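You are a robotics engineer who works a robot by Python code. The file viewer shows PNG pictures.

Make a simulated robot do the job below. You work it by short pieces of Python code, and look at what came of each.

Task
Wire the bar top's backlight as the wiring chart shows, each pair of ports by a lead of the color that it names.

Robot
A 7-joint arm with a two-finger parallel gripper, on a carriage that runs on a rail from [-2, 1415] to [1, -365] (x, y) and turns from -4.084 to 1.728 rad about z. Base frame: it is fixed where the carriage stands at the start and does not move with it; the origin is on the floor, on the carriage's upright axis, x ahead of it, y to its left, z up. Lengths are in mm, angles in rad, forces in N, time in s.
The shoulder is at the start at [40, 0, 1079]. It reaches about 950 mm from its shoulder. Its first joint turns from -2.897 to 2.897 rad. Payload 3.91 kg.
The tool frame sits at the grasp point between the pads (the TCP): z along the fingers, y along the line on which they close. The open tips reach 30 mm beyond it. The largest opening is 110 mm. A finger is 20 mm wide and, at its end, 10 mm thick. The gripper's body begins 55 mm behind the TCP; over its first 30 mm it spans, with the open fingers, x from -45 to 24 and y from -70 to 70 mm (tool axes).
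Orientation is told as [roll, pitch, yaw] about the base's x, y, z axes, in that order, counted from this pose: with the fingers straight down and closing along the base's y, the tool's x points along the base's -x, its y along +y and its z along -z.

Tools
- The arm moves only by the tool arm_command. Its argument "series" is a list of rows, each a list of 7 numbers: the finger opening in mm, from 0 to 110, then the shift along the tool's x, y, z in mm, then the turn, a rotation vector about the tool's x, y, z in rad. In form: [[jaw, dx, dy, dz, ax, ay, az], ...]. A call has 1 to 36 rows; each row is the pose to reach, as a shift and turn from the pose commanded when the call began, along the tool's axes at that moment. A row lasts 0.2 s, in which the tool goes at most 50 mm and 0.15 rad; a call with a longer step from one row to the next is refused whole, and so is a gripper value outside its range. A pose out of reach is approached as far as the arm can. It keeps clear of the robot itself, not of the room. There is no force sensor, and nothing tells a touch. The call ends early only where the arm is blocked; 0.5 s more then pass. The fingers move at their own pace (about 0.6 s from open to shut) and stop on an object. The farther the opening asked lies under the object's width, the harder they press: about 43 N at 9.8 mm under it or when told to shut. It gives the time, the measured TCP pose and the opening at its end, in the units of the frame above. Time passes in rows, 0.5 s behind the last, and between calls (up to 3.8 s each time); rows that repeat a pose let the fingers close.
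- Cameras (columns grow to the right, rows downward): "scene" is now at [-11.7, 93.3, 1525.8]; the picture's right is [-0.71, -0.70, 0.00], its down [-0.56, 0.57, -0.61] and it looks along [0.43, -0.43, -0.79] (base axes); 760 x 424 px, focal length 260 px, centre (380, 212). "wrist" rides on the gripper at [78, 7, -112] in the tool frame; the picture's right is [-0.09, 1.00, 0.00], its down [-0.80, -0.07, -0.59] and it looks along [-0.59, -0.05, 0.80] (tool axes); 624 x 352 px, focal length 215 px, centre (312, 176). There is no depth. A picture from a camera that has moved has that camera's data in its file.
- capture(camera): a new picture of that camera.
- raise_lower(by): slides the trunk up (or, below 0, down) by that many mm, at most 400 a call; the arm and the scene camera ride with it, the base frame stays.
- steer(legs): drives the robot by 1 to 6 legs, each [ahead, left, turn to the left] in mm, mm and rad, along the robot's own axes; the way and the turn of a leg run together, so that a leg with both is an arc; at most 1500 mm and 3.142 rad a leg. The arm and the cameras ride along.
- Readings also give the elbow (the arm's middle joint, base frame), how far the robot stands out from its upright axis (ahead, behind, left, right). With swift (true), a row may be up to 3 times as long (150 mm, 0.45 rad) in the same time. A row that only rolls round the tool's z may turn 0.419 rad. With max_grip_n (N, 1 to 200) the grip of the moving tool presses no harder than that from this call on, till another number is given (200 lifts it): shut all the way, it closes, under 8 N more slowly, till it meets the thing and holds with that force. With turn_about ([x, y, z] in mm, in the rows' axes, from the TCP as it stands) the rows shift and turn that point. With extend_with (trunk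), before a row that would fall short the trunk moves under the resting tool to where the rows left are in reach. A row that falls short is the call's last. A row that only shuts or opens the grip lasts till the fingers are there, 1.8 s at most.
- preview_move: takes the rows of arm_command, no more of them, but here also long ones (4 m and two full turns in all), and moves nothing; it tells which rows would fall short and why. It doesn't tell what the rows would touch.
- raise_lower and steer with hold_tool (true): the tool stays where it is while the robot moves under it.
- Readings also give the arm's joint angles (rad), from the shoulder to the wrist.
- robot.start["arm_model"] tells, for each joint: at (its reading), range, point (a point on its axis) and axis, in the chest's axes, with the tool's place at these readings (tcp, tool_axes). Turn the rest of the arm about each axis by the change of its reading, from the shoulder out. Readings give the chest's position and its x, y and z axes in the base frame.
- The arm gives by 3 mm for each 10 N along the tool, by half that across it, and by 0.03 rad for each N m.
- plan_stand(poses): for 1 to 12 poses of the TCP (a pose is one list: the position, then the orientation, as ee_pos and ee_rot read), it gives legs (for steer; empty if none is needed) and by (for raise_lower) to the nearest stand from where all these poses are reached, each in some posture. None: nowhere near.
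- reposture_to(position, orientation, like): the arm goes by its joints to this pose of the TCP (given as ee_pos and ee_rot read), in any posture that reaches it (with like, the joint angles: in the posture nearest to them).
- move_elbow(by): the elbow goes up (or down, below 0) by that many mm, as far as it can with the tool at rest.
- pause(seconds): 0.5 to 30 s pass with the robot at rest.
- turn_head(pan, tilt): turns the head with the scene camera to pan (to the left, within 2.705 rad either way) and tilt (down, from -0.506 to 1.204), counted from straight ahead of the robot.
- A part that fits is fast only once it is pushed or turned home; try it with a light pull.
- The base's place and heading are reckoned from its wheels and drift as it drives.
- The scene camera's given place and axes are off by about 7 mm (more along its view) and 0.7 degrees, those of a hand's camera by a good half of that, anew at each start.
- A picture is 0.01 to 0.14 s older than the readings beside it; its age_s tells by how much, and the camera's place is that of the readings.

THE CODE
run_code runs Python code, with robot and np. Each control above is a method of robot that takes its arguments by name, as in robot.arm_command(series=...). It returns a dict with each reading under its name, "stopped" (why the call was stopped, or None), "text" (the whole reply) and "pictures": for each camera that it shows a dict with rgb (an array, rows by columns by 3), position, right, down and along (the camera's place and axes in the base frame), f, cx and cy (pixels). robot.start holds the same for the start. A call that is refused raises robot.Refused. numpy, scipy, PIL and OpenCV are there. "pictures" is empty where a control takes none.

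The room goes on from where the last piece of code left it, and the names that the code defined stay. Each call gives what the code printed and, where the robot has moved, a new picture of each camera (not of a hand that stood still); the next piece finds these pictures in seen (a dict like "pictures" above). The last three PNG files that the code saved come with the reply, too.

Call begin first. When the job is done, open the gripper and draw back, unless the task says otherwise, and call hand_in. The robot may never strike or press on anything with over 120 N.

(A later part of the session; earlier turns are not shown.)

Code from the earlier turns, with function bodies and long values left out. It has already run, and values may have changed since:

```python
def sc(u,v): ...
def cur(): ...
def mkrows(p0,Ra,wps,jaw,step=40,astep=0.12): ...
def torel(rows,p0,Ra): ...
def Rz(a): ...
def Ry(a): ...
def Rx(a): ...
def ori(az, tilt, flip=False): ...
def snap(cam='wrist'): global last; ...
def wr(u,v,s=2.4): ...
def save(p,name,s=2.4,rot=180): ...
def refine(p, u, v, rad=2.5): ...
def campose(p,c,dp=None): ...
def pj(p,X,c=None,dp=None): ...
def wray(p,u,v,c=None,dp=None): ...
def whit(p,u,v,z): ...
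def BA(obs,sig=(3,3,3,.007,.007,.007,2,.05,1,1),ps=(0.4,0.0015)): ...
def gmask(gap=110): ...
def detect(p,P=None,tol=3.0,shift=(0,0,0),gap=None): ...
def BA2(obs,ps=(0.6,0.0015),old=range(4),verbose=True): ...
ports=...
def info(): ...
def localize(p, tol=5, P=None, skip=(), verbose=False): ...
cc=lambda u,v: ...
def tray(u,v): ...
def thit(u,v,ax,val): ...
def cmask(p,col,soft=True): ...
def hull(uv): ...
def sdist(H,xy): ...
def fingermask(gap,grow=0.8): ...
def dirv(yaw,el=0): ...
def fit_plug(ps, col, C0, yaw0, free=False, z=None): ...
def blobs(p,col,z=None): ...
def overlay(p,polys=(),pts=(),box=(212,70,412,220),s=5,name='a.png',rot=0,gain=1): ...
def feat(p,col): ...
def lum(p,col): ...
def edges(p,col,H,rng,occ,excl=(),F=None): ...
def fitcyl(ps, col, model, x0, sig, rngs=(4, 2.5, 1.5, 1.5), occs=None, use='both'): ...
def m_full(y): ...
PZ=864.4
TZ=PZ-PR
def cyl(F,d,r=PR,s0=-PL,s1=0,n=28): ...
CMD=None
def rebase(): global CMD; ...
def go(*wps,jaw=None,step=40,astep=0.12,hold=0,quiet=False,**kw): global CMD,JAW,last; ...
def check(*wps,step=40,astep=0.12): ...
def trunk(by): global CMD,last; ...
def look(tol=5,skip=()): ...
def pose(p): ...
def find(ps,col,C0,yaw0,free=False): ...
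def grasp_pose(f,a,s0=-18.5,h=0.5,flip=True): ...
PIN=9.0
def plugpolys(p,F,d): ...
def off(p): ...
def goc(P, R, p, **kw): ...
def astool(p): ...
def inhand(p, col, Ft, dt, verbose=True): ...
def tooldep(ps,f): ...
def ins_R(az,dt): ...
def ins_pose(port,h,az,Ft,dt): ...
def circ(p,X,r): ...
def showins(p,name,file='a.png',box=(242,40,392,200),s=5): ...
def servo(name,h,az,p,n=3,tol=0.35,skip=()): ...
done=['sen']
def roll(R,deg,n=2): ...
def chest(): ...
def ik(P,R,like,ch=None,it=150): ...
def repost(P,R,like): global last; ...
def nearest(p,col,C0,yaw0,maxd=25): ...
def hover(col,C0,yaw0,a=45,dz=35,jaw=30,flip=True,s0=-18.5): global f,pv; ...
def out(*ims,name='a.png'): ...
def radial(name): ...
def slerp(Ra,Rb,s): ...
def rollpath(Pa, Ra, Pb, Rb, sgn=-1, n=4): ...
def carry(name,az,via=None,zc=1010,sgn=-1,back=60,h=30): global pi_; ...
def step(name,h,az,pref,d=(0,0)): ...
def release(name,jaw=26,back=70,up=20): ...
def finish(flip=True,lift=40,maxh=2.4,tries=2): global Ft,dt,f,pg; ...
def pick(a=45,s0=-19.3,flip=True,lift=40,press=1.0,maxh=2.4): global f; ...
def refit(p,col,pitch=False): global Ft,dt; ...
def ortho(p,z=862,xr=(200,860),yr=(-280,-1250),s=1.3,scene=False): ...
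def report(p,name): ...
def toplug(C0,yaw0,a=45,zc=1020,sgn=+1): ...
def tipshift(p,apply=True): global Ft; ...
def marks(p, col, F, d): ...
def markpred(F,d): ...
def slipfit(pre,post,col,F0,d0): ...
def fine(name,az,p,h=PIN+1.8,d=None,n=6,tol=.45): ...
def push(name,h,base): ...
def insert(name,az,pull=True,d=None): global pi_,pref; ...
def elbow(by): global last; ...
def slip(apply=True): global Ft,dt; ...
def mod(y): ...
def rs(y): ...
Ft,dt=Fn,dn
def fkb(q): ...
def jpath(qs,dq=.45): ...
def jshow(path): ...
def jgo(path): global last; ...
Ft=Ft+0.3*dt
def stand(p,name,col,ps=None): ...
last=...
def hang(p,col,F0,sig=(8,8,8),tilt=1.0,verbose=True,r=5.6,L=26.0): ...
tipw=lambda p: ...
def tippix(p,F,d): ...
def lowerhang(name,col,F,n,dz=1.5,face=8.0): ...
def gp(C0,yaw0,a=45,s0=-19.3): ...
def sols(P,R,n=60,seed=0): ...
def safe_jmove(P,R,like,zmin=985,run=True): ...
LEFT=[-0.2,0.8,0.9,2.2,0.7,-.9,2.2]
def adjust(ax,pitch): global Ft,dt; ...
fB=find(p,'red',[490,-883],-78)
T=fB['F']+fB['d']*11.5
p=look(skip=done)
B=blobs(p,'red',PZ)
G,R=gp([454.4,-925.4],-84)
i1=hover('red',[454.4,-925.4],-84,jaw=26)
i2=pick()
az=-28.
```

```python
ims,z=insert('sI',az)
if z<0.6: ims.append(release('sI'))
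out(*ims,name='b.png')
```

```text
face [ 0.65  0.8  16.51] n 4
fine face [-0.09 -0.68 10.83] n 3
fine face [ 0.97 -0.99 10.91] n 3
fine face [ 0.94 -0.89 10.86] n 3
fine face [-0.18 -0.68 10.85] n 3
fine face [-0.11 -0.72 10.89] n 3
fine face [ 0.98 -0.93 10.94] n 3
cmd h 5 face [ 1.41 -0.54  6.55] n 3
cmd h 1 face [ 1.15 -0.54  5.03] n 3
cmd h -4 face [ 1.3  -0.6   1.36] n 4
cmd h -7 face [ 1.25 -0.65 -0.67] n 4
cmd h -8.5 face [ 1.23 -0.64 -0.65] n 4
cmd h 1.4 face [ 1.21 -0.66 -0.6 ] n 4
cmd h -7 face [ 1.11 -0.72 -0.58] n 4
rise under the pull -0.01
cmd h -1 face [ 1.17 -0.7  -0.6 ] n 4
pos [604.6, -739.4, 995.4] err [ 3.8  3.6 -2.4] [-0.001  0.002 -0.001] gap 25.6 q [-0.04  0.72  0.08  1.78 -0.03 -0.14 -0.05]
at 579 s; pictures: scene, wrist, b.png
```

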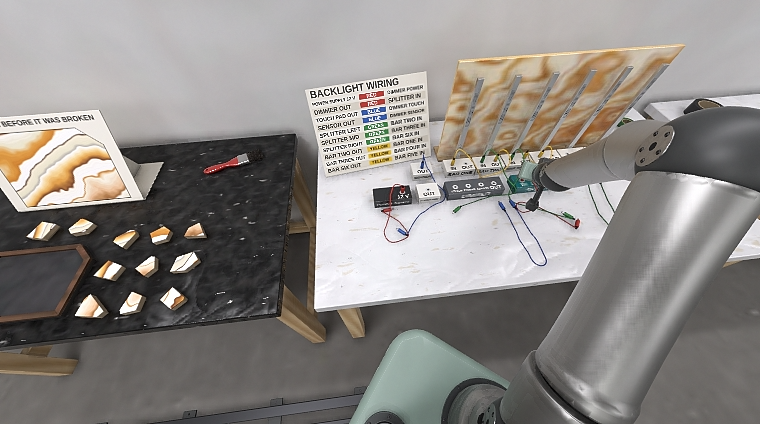

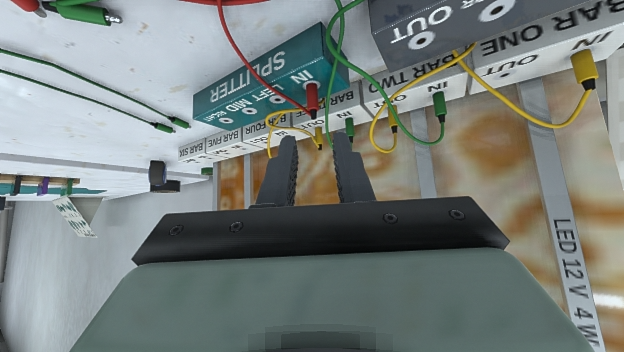

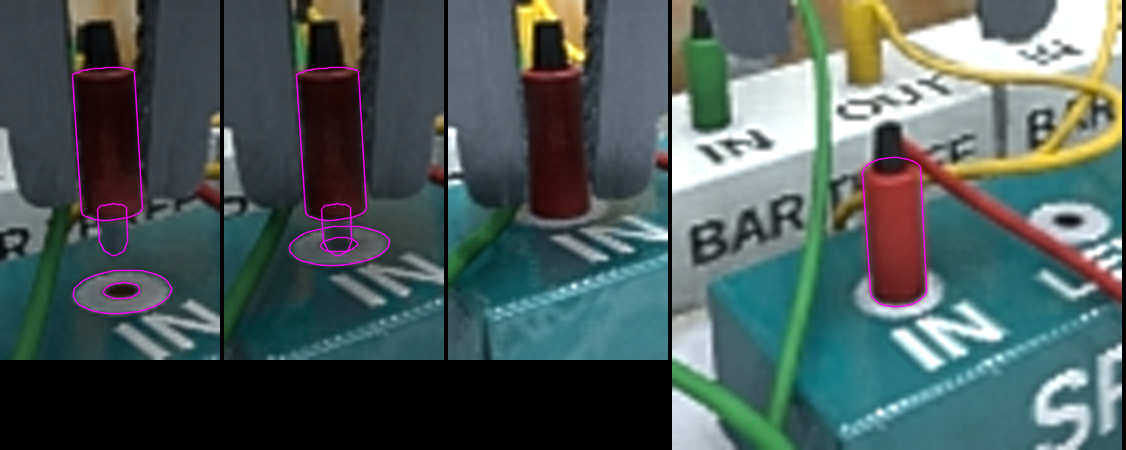

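```python
Pa,Ra=CMD
go((Pa+[-15,10,20],Ra),*rollpath(Pa+[-15,10,20],Ra,[490,-860,1010],ori(-40,30,True),-1),astep=.14,step=30,hold=1,jaw=70);info()
p=look(skip=done)
for col in ['red','green']: print(col,[(b[0].tolist(),b[1]) for b in blobs(p,col,PZ) if 22<b[2][1]<33])
out(overlay(p,[],[],(152,10,452,210),4,None))
```

```text
pos [497.0, -851.8, 1010.2] err [ 3.   2.9 -0.1] [ 0.002 -0.003  0.007] gap 69.6 q [ 0.67  0.84  0.77  1.68 -1.16  0.46 -2.25]
pos [491.6, -857.6, 1009.8] err [ 1.6  2.4 -0.2] [ 0.002 -0.001  0.005] gap 69.6 q [ 0.69  0.85  0.79  1.67 -1.17  0.49 -2.38]
q [0.693, 0.853, 0.794, 1.672, -1.169, 0.49, -2.382] elbow [122.1, -686.5, 1377.6] chest [0.7, -369.2, 1147.9]
red [([699.9, -758.0], 22.6), ([488.9, -898.2], -38.5)]
green [([521.8, -886.2], 37.3), ([590.7, -523.4], -63.3)]
at 585 s; pictures: scene, wrist, a.png
```

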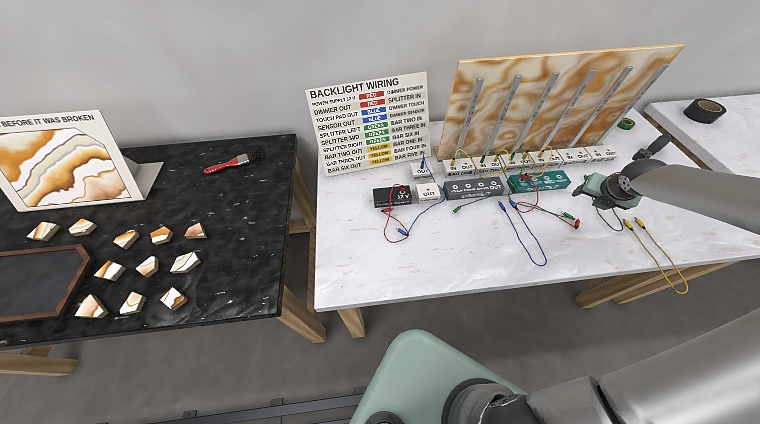

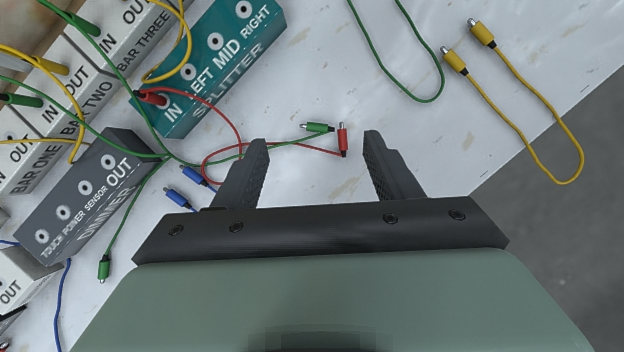

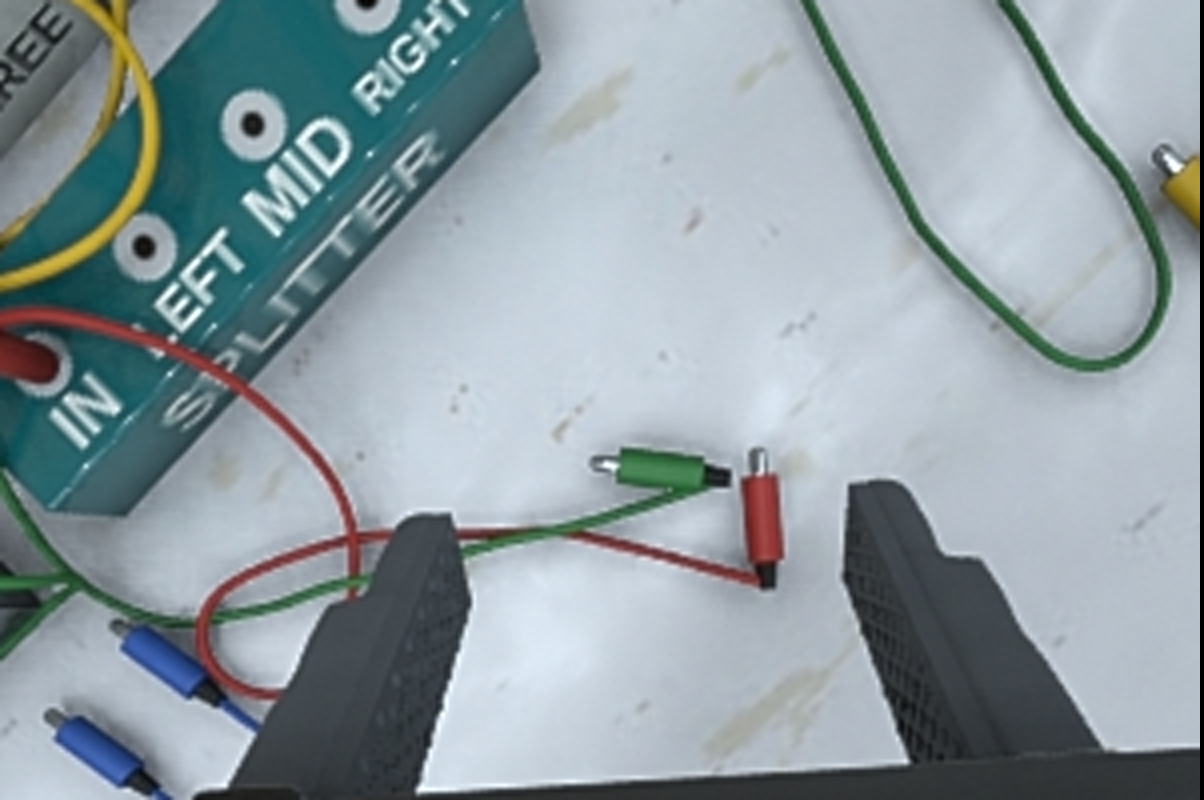

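```python
i1=hover('red',[488.9,-898.2],-38.5,jaw=24)
i2=pick();slip(False);info();out(i1,i2)
```

```text
pos [475.4, -884.8, 923.5] err [ 1.9  1.2 -0.3] [ 0.002 -0.004  0.004] gap 24.0 q [ 0.8   1.07  0.79  1.78 -2.43  0.4  -1.37]
plug red [ 489.1 -898.9  864.4  -38.5   -0. ] rms 0.13 n 83
plug red [ 489.  -898.9  864.4  -38.2   -0. ] rms 0.13 n 97
corner over contact height -0.0
plug red [ 489.4 -899.   864.4  -37.9    0. ] rms 0.15 n 100
Ft [ 6.81 -1.59 40.95] dt [ 0.706 -0.002  0.708]
pos [474.4, -888.0, 927.3] err [ 3.7  1.2 -1.8] [-0.    -0.002  0.005] gap 10.4 q [ 0.79  1.05  0.77  1.78 -2.42  0.38 -1.37]
bias [-0.07  0.16  0.96] moved px [-0.51  0.03  0.02] axial, pitch, depth [-0.03  2.22 -0.01] res [ 0.  -0.1  0.  -0.   0.4 -0. ]
tip clearance 5.5
q [0.791, 1.047, 0.773, 1.778, -2.423, 0.382, -1.37] elbow [99.1, -731.0, 1315.8] chest [0.7, -369.3, 1147.9]
at 590 s; pictures: scene, wrist, a.png
```

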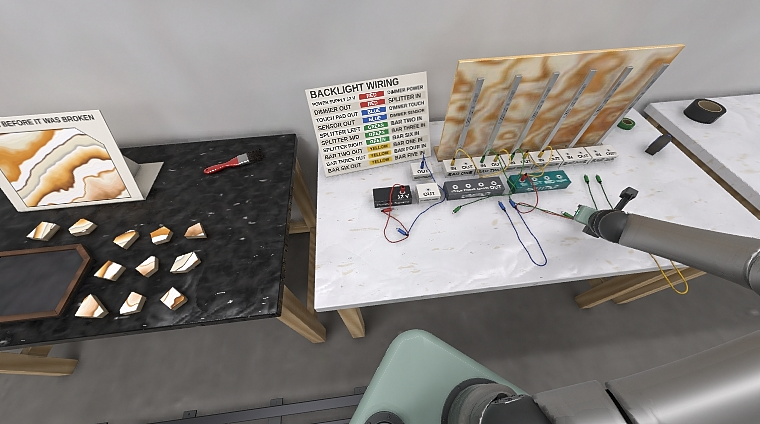

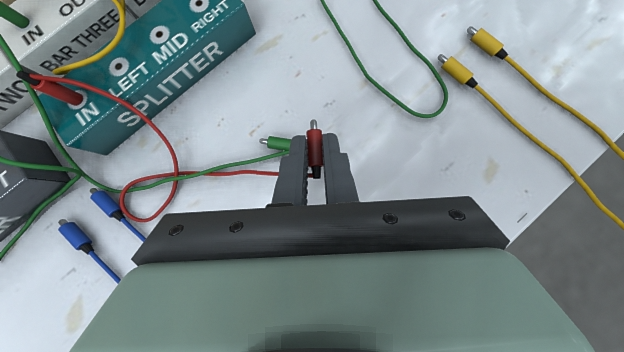

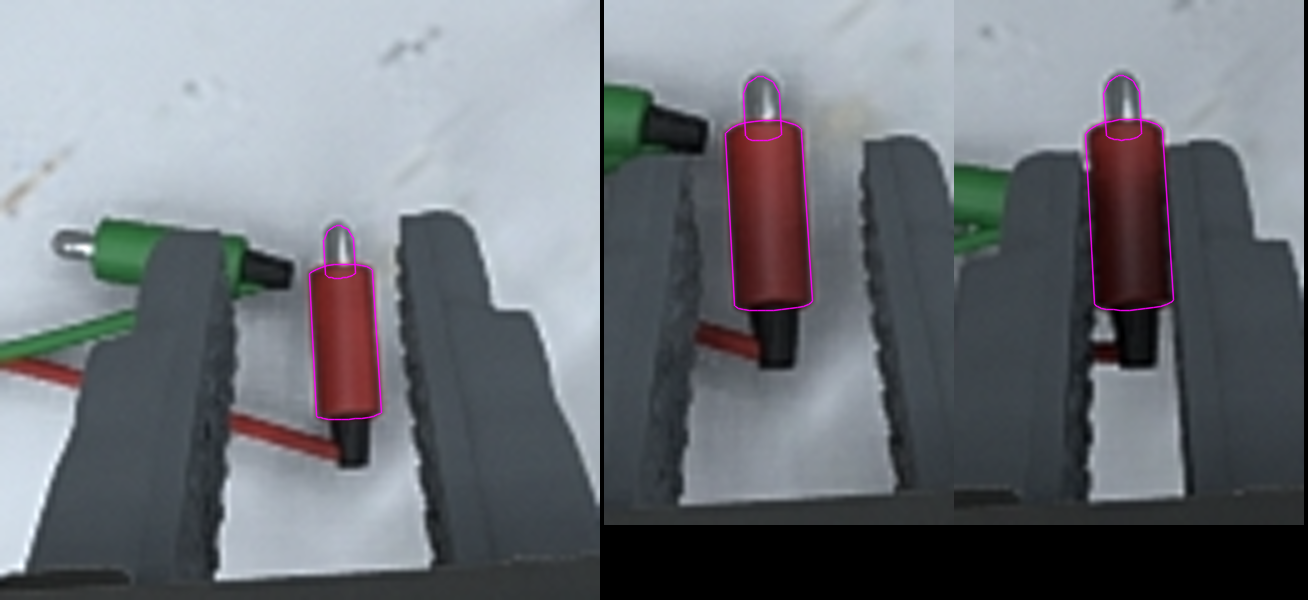

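```python
az=-20.
out(carry('dO',az,zc=990,sgn=+1,back=90))
```

```text
pos [556.6, -642.6, 989.0] err [ 1.5  2.3 -1. ] [-0.002 -0.002  0.005] gap 10.4 q [ 0.82  1.6   1.56  2.09 -2.29  1.17  0.99]
pos [646.6, -662.1, 969.1] err [3.2 3.  0.3] [ 0.005 -0.003  0.001] gap 10.4 q [ 0.63  1.67  1.57  1.77 -2.3   1.09  0.98]
q [0.627, 1.672, 1.573, 1.773, -2.297, 1.089, 0.984] elbow [176.4, -748.7, 1108.4] chest [0.4, -369.2, 1147.9]
face [ 3.16  3.76 39.04] n 5
at 598 s; pictures: scene, wrist, a.png
```

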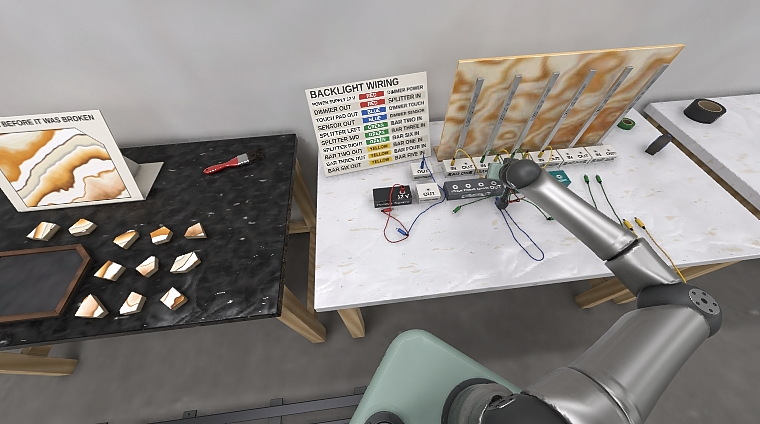

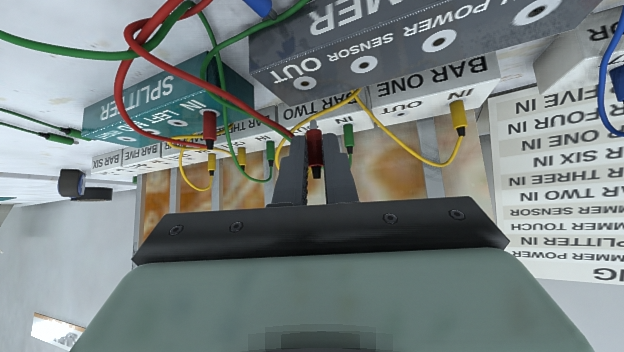

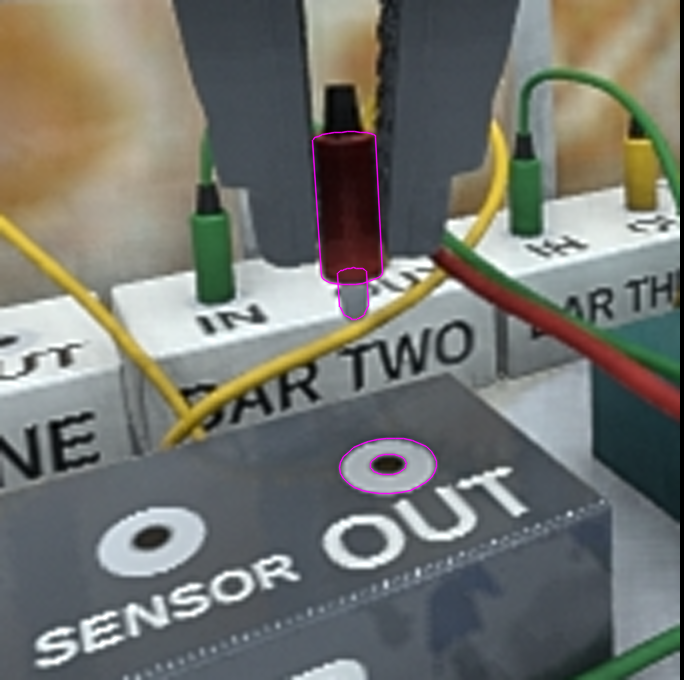

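```python
ims,z=insert('dO',az)
if z<0.6: ims.append(release('dO'))
out(*ims,name='b.png')
go((CMD[0]+[-30,10,40],CMD[1]),quiet=True)
safe_jmove([540,-640,1070],ori(0,0),[-0.13,0.7,0.06,1.41,-0.04,1.04,-0.47],zmin=1010)
go(CMD,jaw=110,quiet=True)
p=look(skip=done)
for col in ['red','green','blue']: print(col,[(b[0].tolist(),b[1]) for b in blobs(p,col,PZ) if 22<b[2][1]<33])
out(ortho(p,z=866,xr=(440,760),yr=(-250,-1000),s=2))
```

```text
face [-1.38 -1.23 16.09] n 4
fine face [ 0.66 -0.82 10.97] n 3
cmd h 5 face [ 0.94 -0.46  6.13] n 3
cmd h 1 face [ 0.81 -0.48  4.69] n 3
cmd h -4 face [ 0.65 -0.52 -0.23] n 3
cmd h -7 face [ 1.12 -0.55 -0.72] n 3
cmd h -8.5 face [ 0.92 -0.53 -0.66] n 3
cmd h 1.3 face [ 0.98 -0.56 -0.65] n 3
cmd h -7 face [ 0.92 -0.57 -0.66] n 3
rise under the pull 0.01
cmd h -1 face [ 1.02 -0.57 -0.69] n 3
pos [597.1, -648.4, 997.1] err [ 1.   2.2 -1.1] [ 0.    -0.002  0.005] gap 25.2 q [ 0.73  1.63  1.61  1.96 -2.26  1.17  1.03]
to [-0.17  0.59  0.06  1.57 -0.04  0.99 -0.42] ik err 0.0 hand box [ 438. -640. 1007.] [ 561. -603. 1138.]
q [-0.145, 0.59, 0.093, 1.562, -0.061, 0.995, -0.403] elbow [243.6, -511.2, 1444.0] chest [1.2, -370.2, 1146.4]
red [([700.6, -678.8], -7.8)]
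green [([491.6, -847.6], -50.0), ([592.3, -524.7], -56.8), ([664.6, -1079.3], -24.4), ([670.0, -1036.2], -26.8)]
blue []
at 624 s; pictures: scene, wrist, b.png, a.png
```

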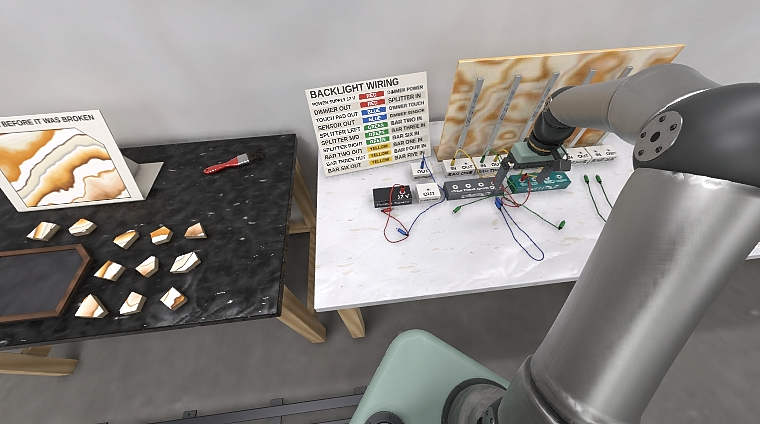

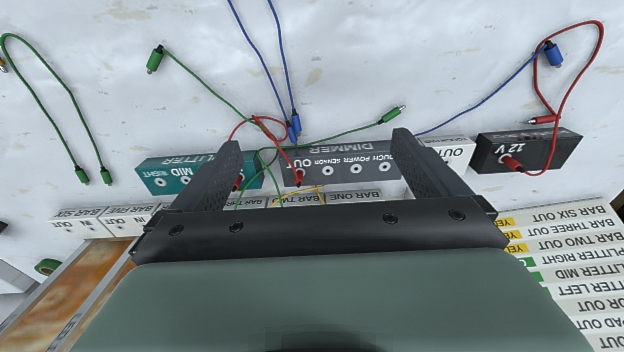

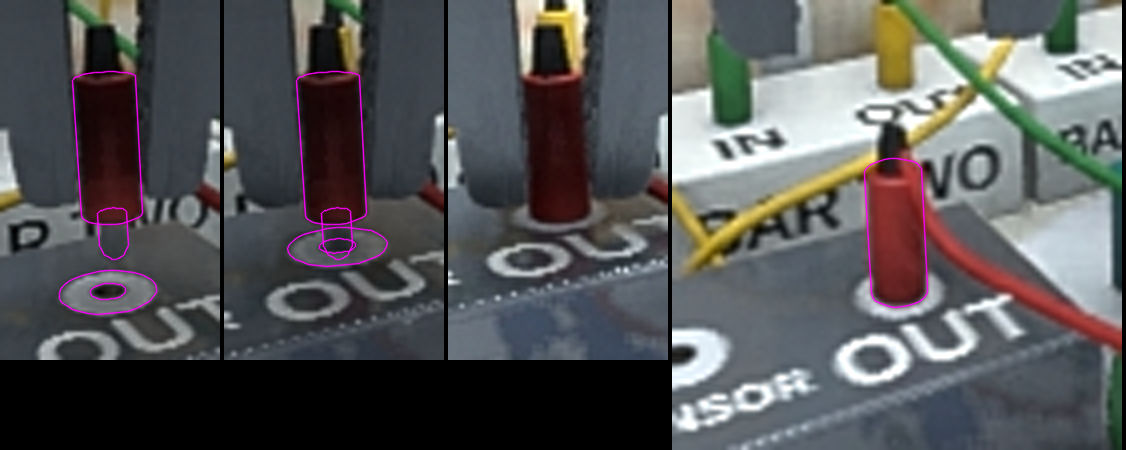

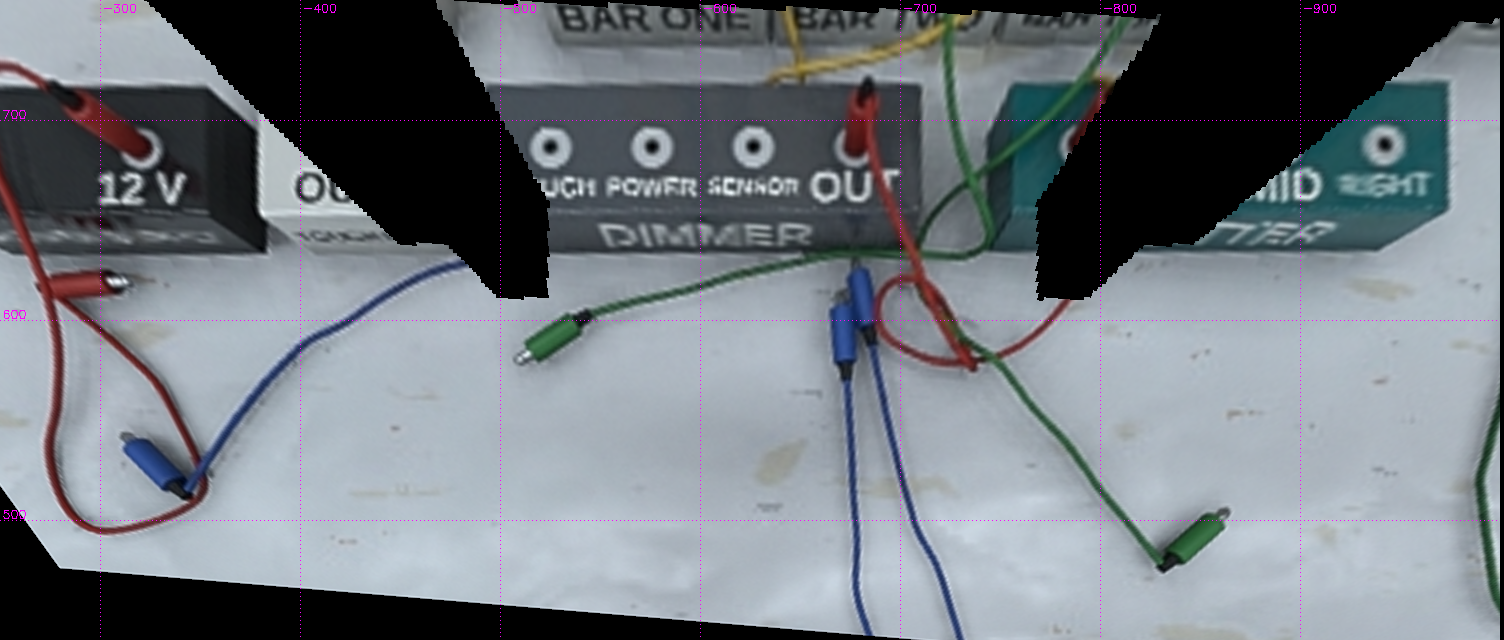

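```python
G,R=gp([527,-327],46)
for like in (LEFT,[0.3,.8,0.9,2.2,0.3,-.5,1.8]):
    q,e,el,w=ik(G+[0,0,35],R,like);print(q.round(2),round(e,1),el.round(0))
go(CMD,jaw=24,quiet=True)
safe_jmove(G+[0,0,160],R,[0.3,.7,0.9,2.2,0.3,-.5,1.8])
i1=hover('blue',[527,-327],46,jaw=24);out(i1)
```

```text
[ 0.28  1.03  0.94  2.24  0.13 -0.18  1.76] 0.0 [ 255. -649. 1324.]
[ 0.29  1.03  0.94  2.24  0.17 -0.18  1.71] 0.0 [ 255. -651. 1322.]
to [0.41 0.7  1.14 2.26 0.32 0.06 1.82] ik err 0.0 hand box [ 513. -631. 1018.] [ 546. -342. 1067.]
q [0.405, 0.682, 1.129, 2.257, 0.485, 0.068, 1.66] elbow [183.2, -598.8, 1431.0] chest [0.5, -369.5, 1147.3]
pos [510.5, -341.8, 924.0] err [-2.9 -0.7  0.2] [ 0.002  0.002 -0.001] gap 24.5 q [ 0.3   1.04  0.96  2.25  0.25 -0.18  1.62]
plug blue [ 527.7 -327.   864.4   45.2   -0. ] rms 0.13 n 83
at 633 s; pictures: scene, wrist, a.png
```

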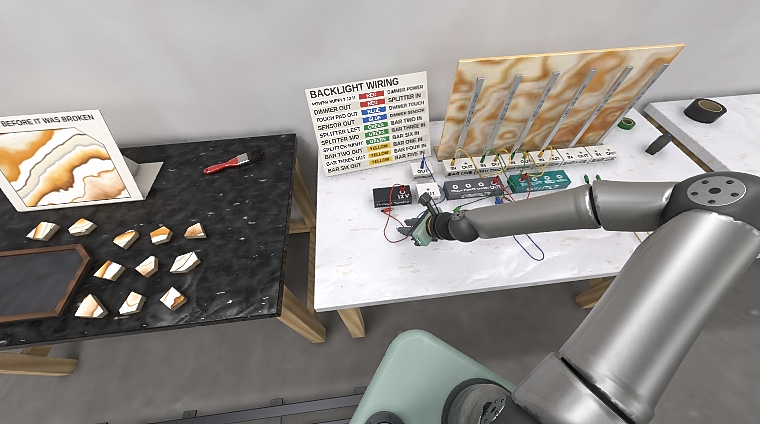

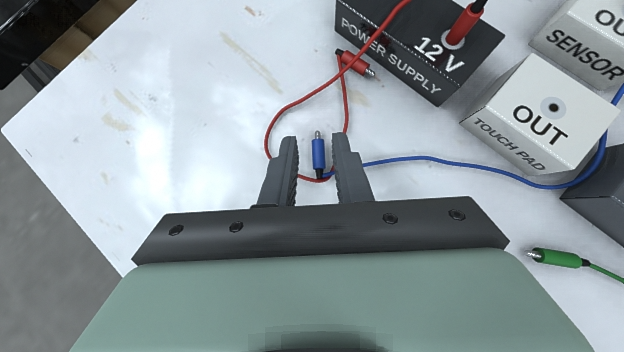

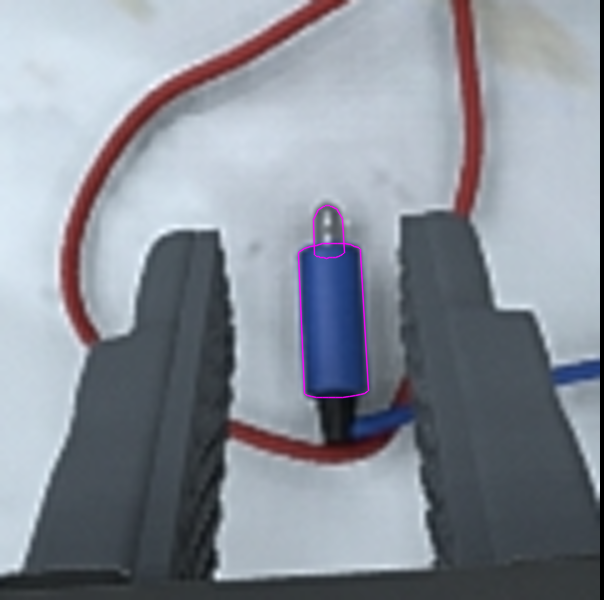

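```python
go(CMD,jaw=18,quiet=True)
i2=pick(lift=50);slip(False);out(i2)
```

```text
plug blue [ 527.9 -326.9  864.4   45.     0. ] rms 0.25 n 98
corner over contact height 2.3
corner over contact height 1.3
corner over contact height 0.7
plug blue [ 529.4 -324.4  864.4   45.     0. ] rms 0.24 n 100
Ft [ 6.54 -0.33 41.32] dt [ 0.697 -0.     0.717]
pos [515.6, -341.8, 934.8] err [-1.1 -1.7  0.3] [-0.     0.002 -0.007] gap 10.1 q [ 0.3   1.02  0.98  2.25  0.3  -0.2   1.62]
bias [-0.37 -0.03  4.76] moved px [ 0.09 -0.21 -4.06] axial, pitch, depth [ 2.97 -9.47 -1.2 ] res [ 1.6 -7.6  2.   1.  -1.9 -2.4]
tip clearance 5.7
at 639 s; pictures: scene, wrist, a.png
```

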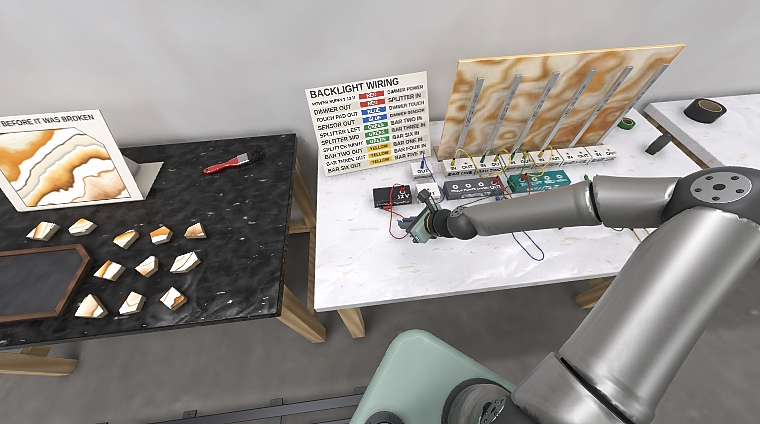

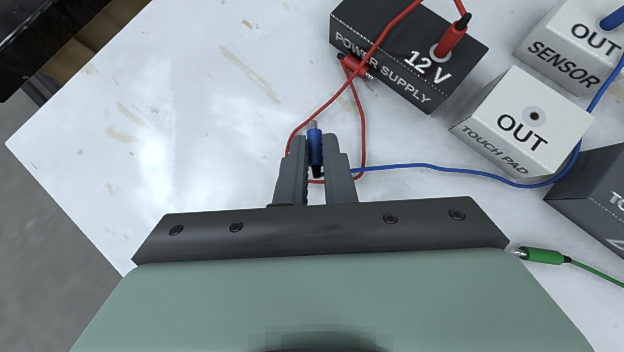

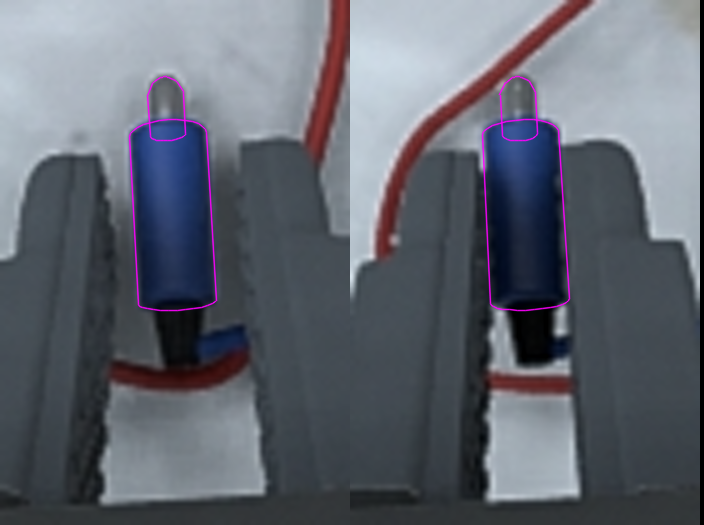

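```python
az=-15.;R=ins_R(az,dt)
Pa=CMD[0].copy();Pa[2]=1000
go((Pa,CMD[1]),*rollpath(Pa,CMD[1],[620,-520,1080],R,-1),([700,-690,1110],R),([735,-660,1060],R),([715,-640,1000],R),step=30,astep=.14)
P,R=ins_pose(ports['dS'],PIN+30,az,Ft,dt);go((P+[0,0,15],R),(P,R),step=20,hold=2);info()
pi_=look(skip=done);report(pi_,'dS');out(showins(pi_,'dS',None,(212,20,442,200),4))
```

```text
pos [710.3, -640.2, 999.1] err [-4.7 -0.2 -0.9] [ 0.003  0.004 -0.006] gap 10.1 q [-0.2   0.82  0.14  1.56 -0.67  0.    0.53]
pos [639.7, -621.7, 968.9] err [-3.  -0.6 -0.1] [ 0.003  0.004 -0.004] gap 10.1 q [-0.35  0.74 -0.1   1.84 -0.55 -0.24  0.5 ]
q [-0.353, 0.745, -0.098, 1.84, -0.552, -0.244, 0.503] elbow [302.8, -481.9, 1399.7] chest [0.9, -370.4, 1146.8]
face [-2.95 -0.21 38.38] n 5
at 649 s; pictures: scene, wrist, a.png
```

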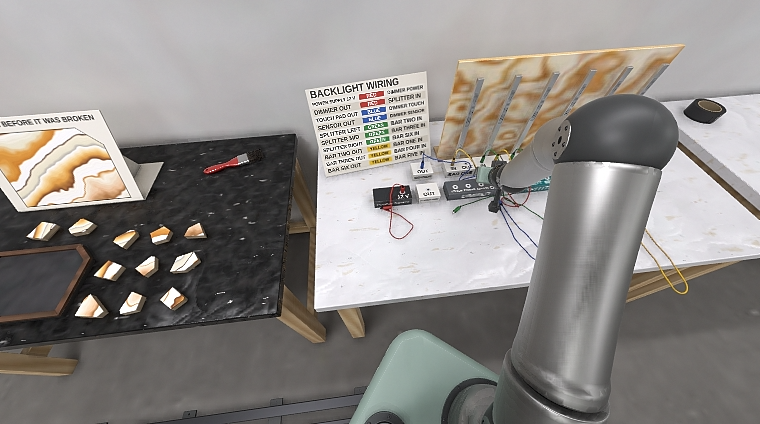

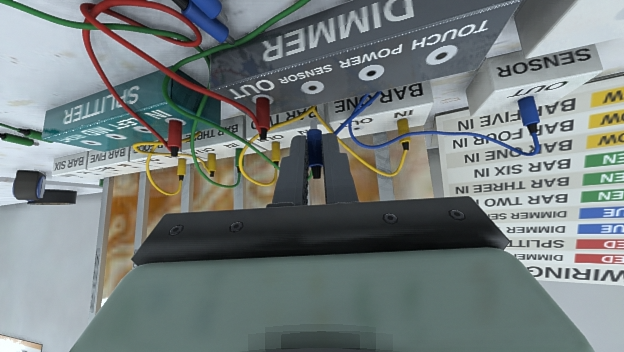

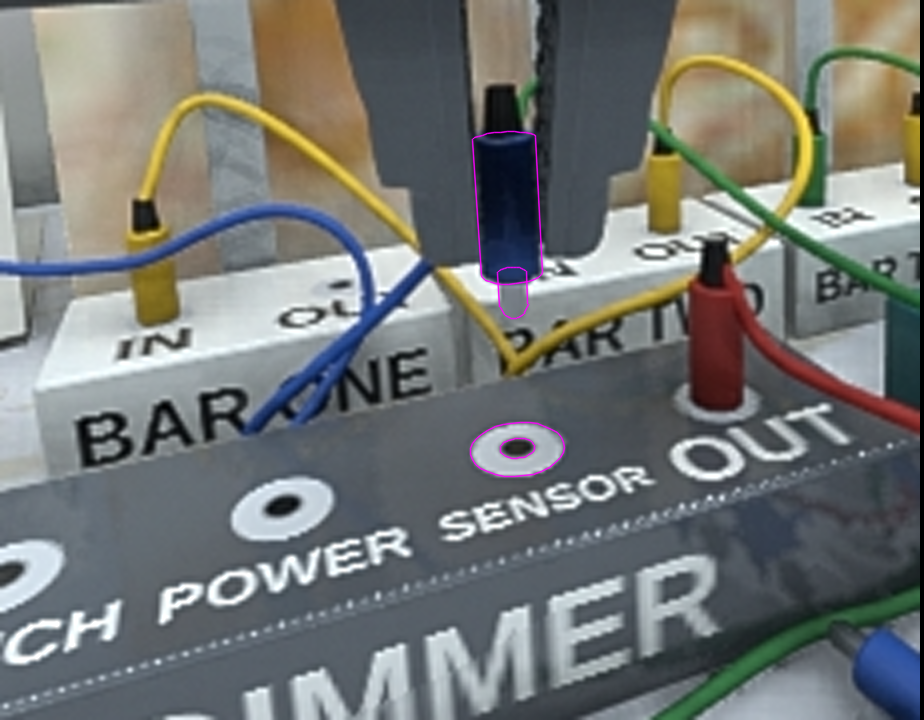

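```python
ims,z=insert('dS',az)
if z<0.6: ims.append(release('dS'))
out(*ims,name='b.png')
go((CMD[0]+[-30,5,20],CMD[1]),([540,-680,960],ori(0,0)),jaw=30,hold=1,step=25);info()
p=look(skip=done)
out(overlay(p,[],[],(212,0,412,210),4,None,180))
```

```text
face [-0.69 -0.54 15.95] n 3
fine face [ 0.43 -0.32 10.39] n 2
cmd h 5 face [ 0.97 -0.31  6.66] n 2
cmd h 1 face [ 0.68 -0.37  4.63] n 2
cmd h -4 face [ 0.69 -0.39 -0.15] n 2
cmd h -7 face [ 0.63 -0.39 -0.42] n 2
cmd h -8.5 face [ 0.72 -0.36 -0.46] n 2
cmd h 1.5 face [ 0.95 -0.37 -0.48] n 2
cmd h -7 face [ 0.6  -0.38 -0.45] n 2
rise under the pull -0.04
cmd h -1 face [ 0.59 -0.39 -0.49] n 2
pos [596.4, -608.7, 999.9] err [-2.9 -0.5  0.2] [ 0.003 -0.001  0.001] gap 25.6 q [-0.36  0.61 -0.11  2.01 -0.53 -0.29  0.46]
pos [536.8, -681.8, 958.4] err [-3.2 -1.8 -1.6] [ 0.009  0.001 -0.003] gap 30.0 q [ 0.33  0.93  0.73  1.55 -0.71  0.95 -0.03]
q [0.333, 0.93, 0.733, 1.552, -0.712, 0.946, -0.03] elbow [229.5, -648.7, 1350.4] chest [0.7, -369.5, 1147.7]
at 660 s; pictures: scene, wrist, b.png, a.png
```

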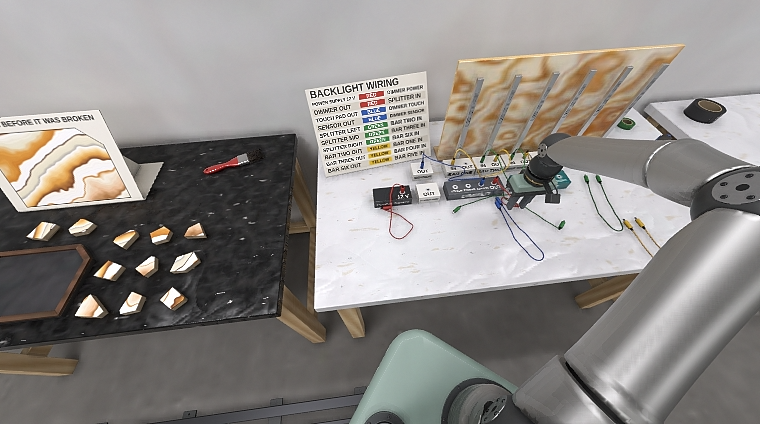

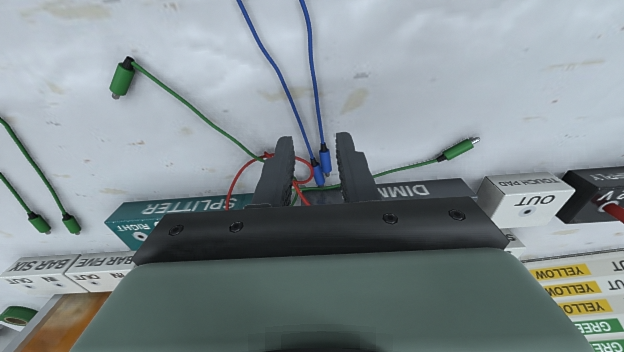

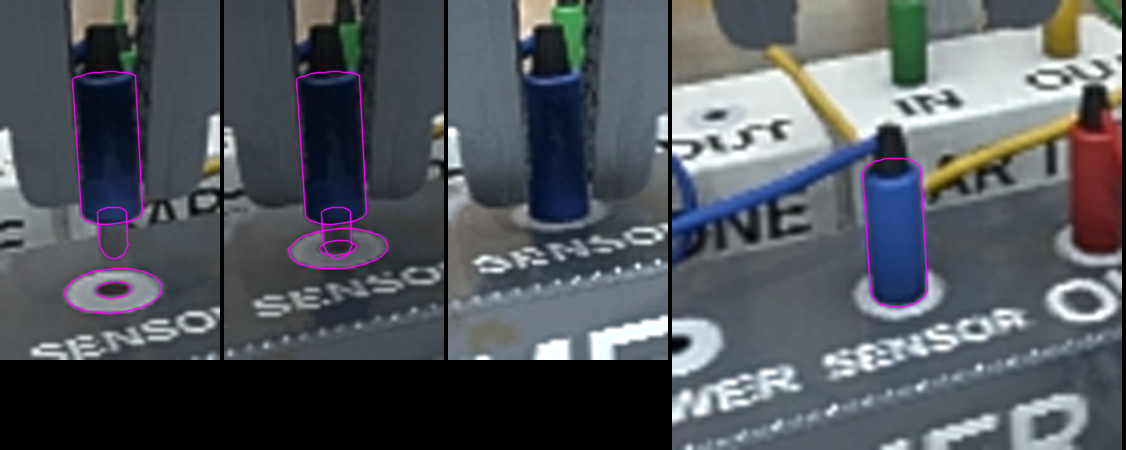

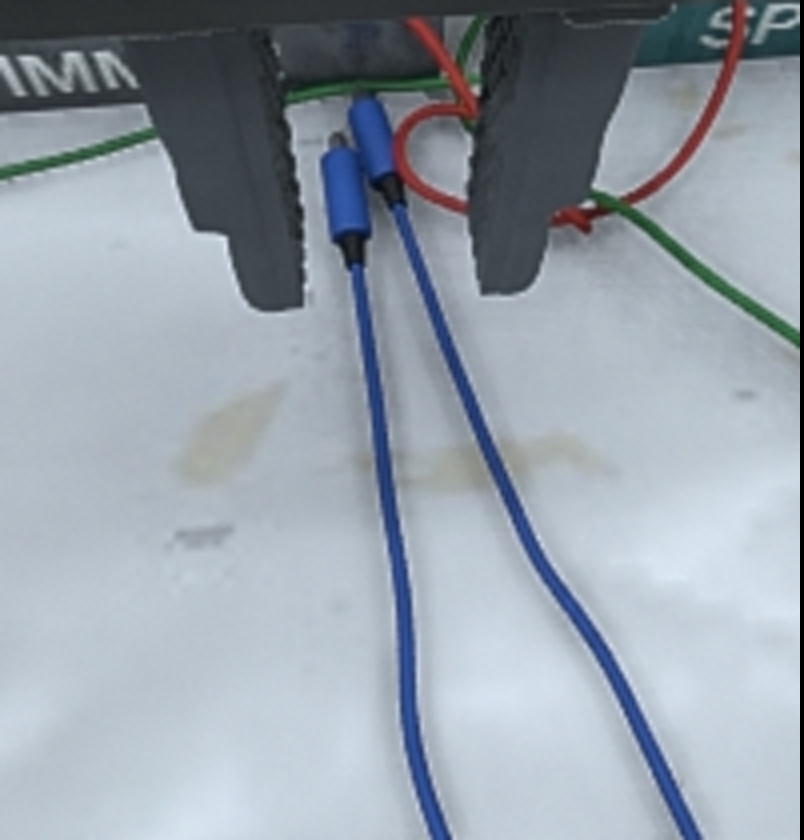

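```python
def shift(col,C0,yaw0,C1,yaw1,tyaw=None,jaw=24,lift=25,via=()):
    # upright grip on a plug, set down elsewhere; tyaw: hand's yaw (plug's yaw, or that plus 180)
    ty=yaw0 if tyaw is None else tyaw
    go((np.r_[CMD[0][:2],max(CMD[0][2],985)],CMD[1]),(np.r_[C0[:2],985],ori(ty,0)),(np.r_[C0[:2],945],ori(ty,0)),jaw=jaw,hold=1,step=30,quiet=True)
    p=look(skip=done);ff=nearest(p,col,C0,yaw0);ty+=ff['yaw']-yaw0;R=ori(ty,0);T=np.r_[ff['C'][:2],TZ+2.6+30]
    im=overlay(p,plugpolys(p,ff['F'],ff['d']),[],(252,50,372,170),3,None,180)
    goc(T,R,p,step=12,hold=1,quiet=True);go(CMD,jaw=0,hold=2,quiet=True);print('gap',last['finger_gap'])
    o=CMD[0]-T;R1=ori(ty+yaw1-ff['yaw'],0);T1=np.r_[C1[:2],T[2]+.5]+o
    go((CMD[0]+[0,0,lift],CMD[1]),*via,(T1+[0,0,lift],R1),(T1,R1),step=15,hold=1,quiet=True)
    go(CMD,jaw=jaw,hold=1,quiet=True);go((CMD[0]+[0,0,60],CMD[1]),step=25,hold=1)
    p=look(skip=done);print([(b[0].tolist(),b[1]) for b in blobs(p,col,PZ) if 22<b[2][1]<33])
    return np.hstack([im,overlay(p,[],[],(252,50,372,170),3,None,180)])
out(shift('green',[592,-525],123,[540,-570],75,tyaw=-57))
```

```text
plug green [ 591.6 -526.7  864.4  123.7    0. ] rms 0.14 n 81
gap 10.5
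pos [541.5, -569.4, 951.6] err [-1.8 -0.6  0.2] [ 0.005 -0.    -0.004] gap 24.3 q [-0.1   0.74  0.31  1.73 -0.31  0.72  1.74]
[([540.5, -568.5], -75.5)]
at 670 s; pictures: scene, wrist, a.png
```

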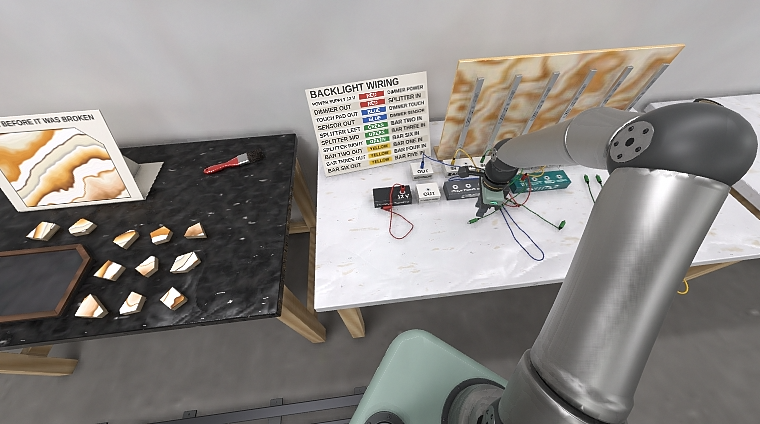

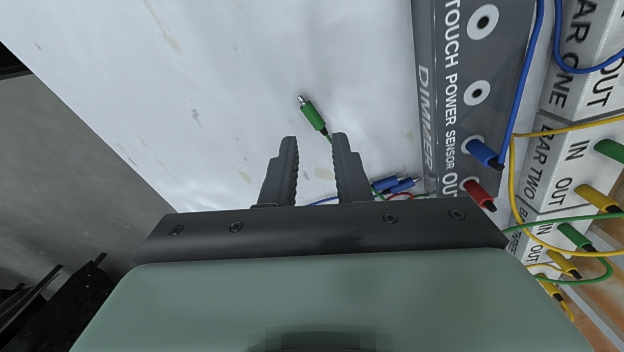

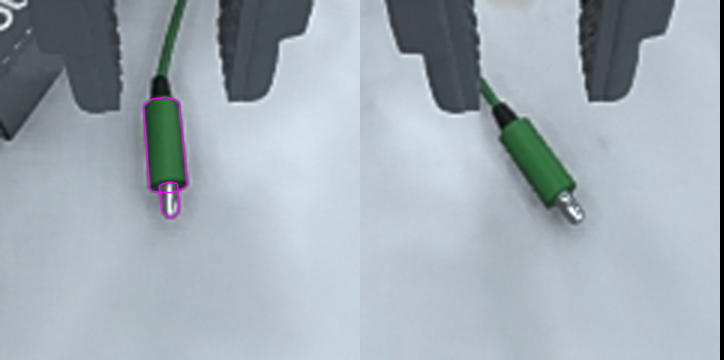

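```python
G,R=gp([540.5,-568.5],104.5)
for like in ([0.3,1,.5,1.5,0,1.5,1.],[-.2,1,0,1.5,0.7,1.5,.8]):
    q,e,el,w=ik(G+[0,0,35],R,like);print(q.round(2),round(e,1),el.round(0))
go(CMD,jaw=26,quiet=True)
toplug([540.5,-568.5],104.5,zc=1020,sgn=0)
i1=hover('green',[540.5,-568.5],104.5,jaw=26)
i2=pick();slip(False);info();out(i1,i2)
```

```text
[0.21 1.18 0.59 1.23 0.02 1.37 0.85] 0.0 [ 283. -659. 1261.]
[-0.13  1.09 -0.04  1.23  0.55  1.47  0.52] 0.0 [ 339. -574. 1288.]
q [0.26, 1.045, 0.684, 1.26, 0.033, 1.48, 0.935] elbow [258.8, -652.9, 1312.4] chest [0.5, -369.6, 1147.4]
pos [543.2, -587.1, 923.5] err [-2.2  0.4 -0.3] [-0.     0.004 -0.002] gap 25.8 q [ 0.23  1.2   0.64  1.24 -0.02  1.37  0.88]
plug green [ 540.  -566.8  864.4  105.2   -0. ] rms 0.12 n 83
plug green [ 540.2 -566.6  864.4  104.7   -0. ] rms 0.13 n 97
corner over contact height 0.3
plug green [ 540.1 -566.6  864.4  104.9    0. ] rms 0.13 n 100
Ft [ 6.34  0.39 40.58] dt [ 0.707 -0.     0.707]
pos [544.7, -585.1, 928.9] err [-3.4  0.3  0.2] [-0.002  0.004 -0.003] gap 10.2 q [ 0.24  1.2   0.66  1.24 -0.04  1.38  0.89]
bias [-0.98 -0.31  0.4 ] moved px [-0.21 -0.12 -0.21] axial, pitch, depth [ 0.16  0.18 -0.06] res [ 0.  -0.2  0.1  0.1  0.  -0.1]
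tip clearance 4.9
q [0.237, 1.196, 0.66, 1.241, -0.037, 1.375, 0.894] elbow [277.6, -664.7, 1258.0] chest [0.4, -369.8, 1147.4]
at 678 s; pictures: scene, wrist, a.png
```

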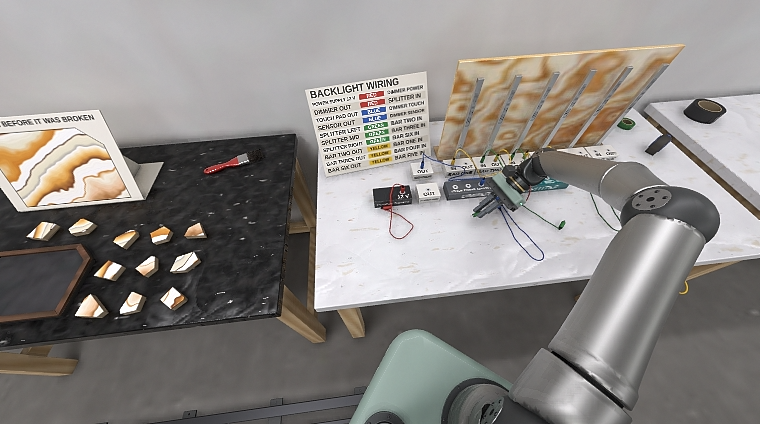

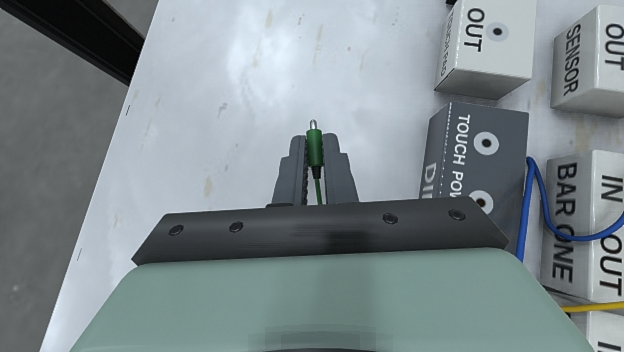

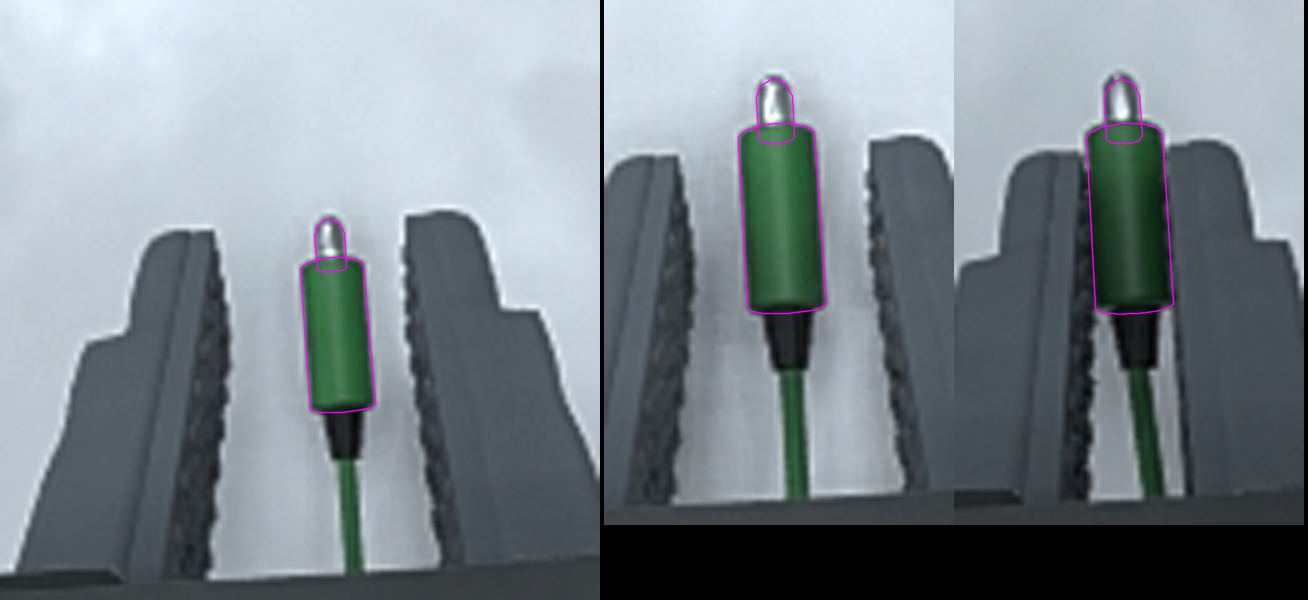

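```python
az=-30.;R=ins_R(az,dt)
P,R=ins_pose(ports['sL'],PIN+30,az,Ft,dt)
Pa=CMD[0].copy();Pa[2]=1000
go((Pa,CMD[1]),([560,-640,1020],ori(-76,0)),([590,-740,1020],ori(-40,20)),([610,-790,1005],R),(P+[0,0,15],R),(P,R),step=25,astep=.12,hold=2);info()
pi_=look(skip=done);report(pi_,'sL');out(showins(pi_,'sL',None,(212,20,442,200),4))
```

```text
pos [641.7, -811.8, 965.9] err [-3.7 -2.7 -2.4] [ 0.006  0.007 -0.005] gap 10.2 q [-0.    0.91  0.06  1.48 -0.94 -0.04  0.84]
q [-0.003, 0.909, 0.059, 1.485, -0.935, -0.044, 0.836] elbow [293.2, -591.7, 1350.8] chest [0.4, -369.8, 1147.4]
face [-3.88 -2.19 37.02] n 3
at 683 s; pictures: scene, wrist, a.png
```

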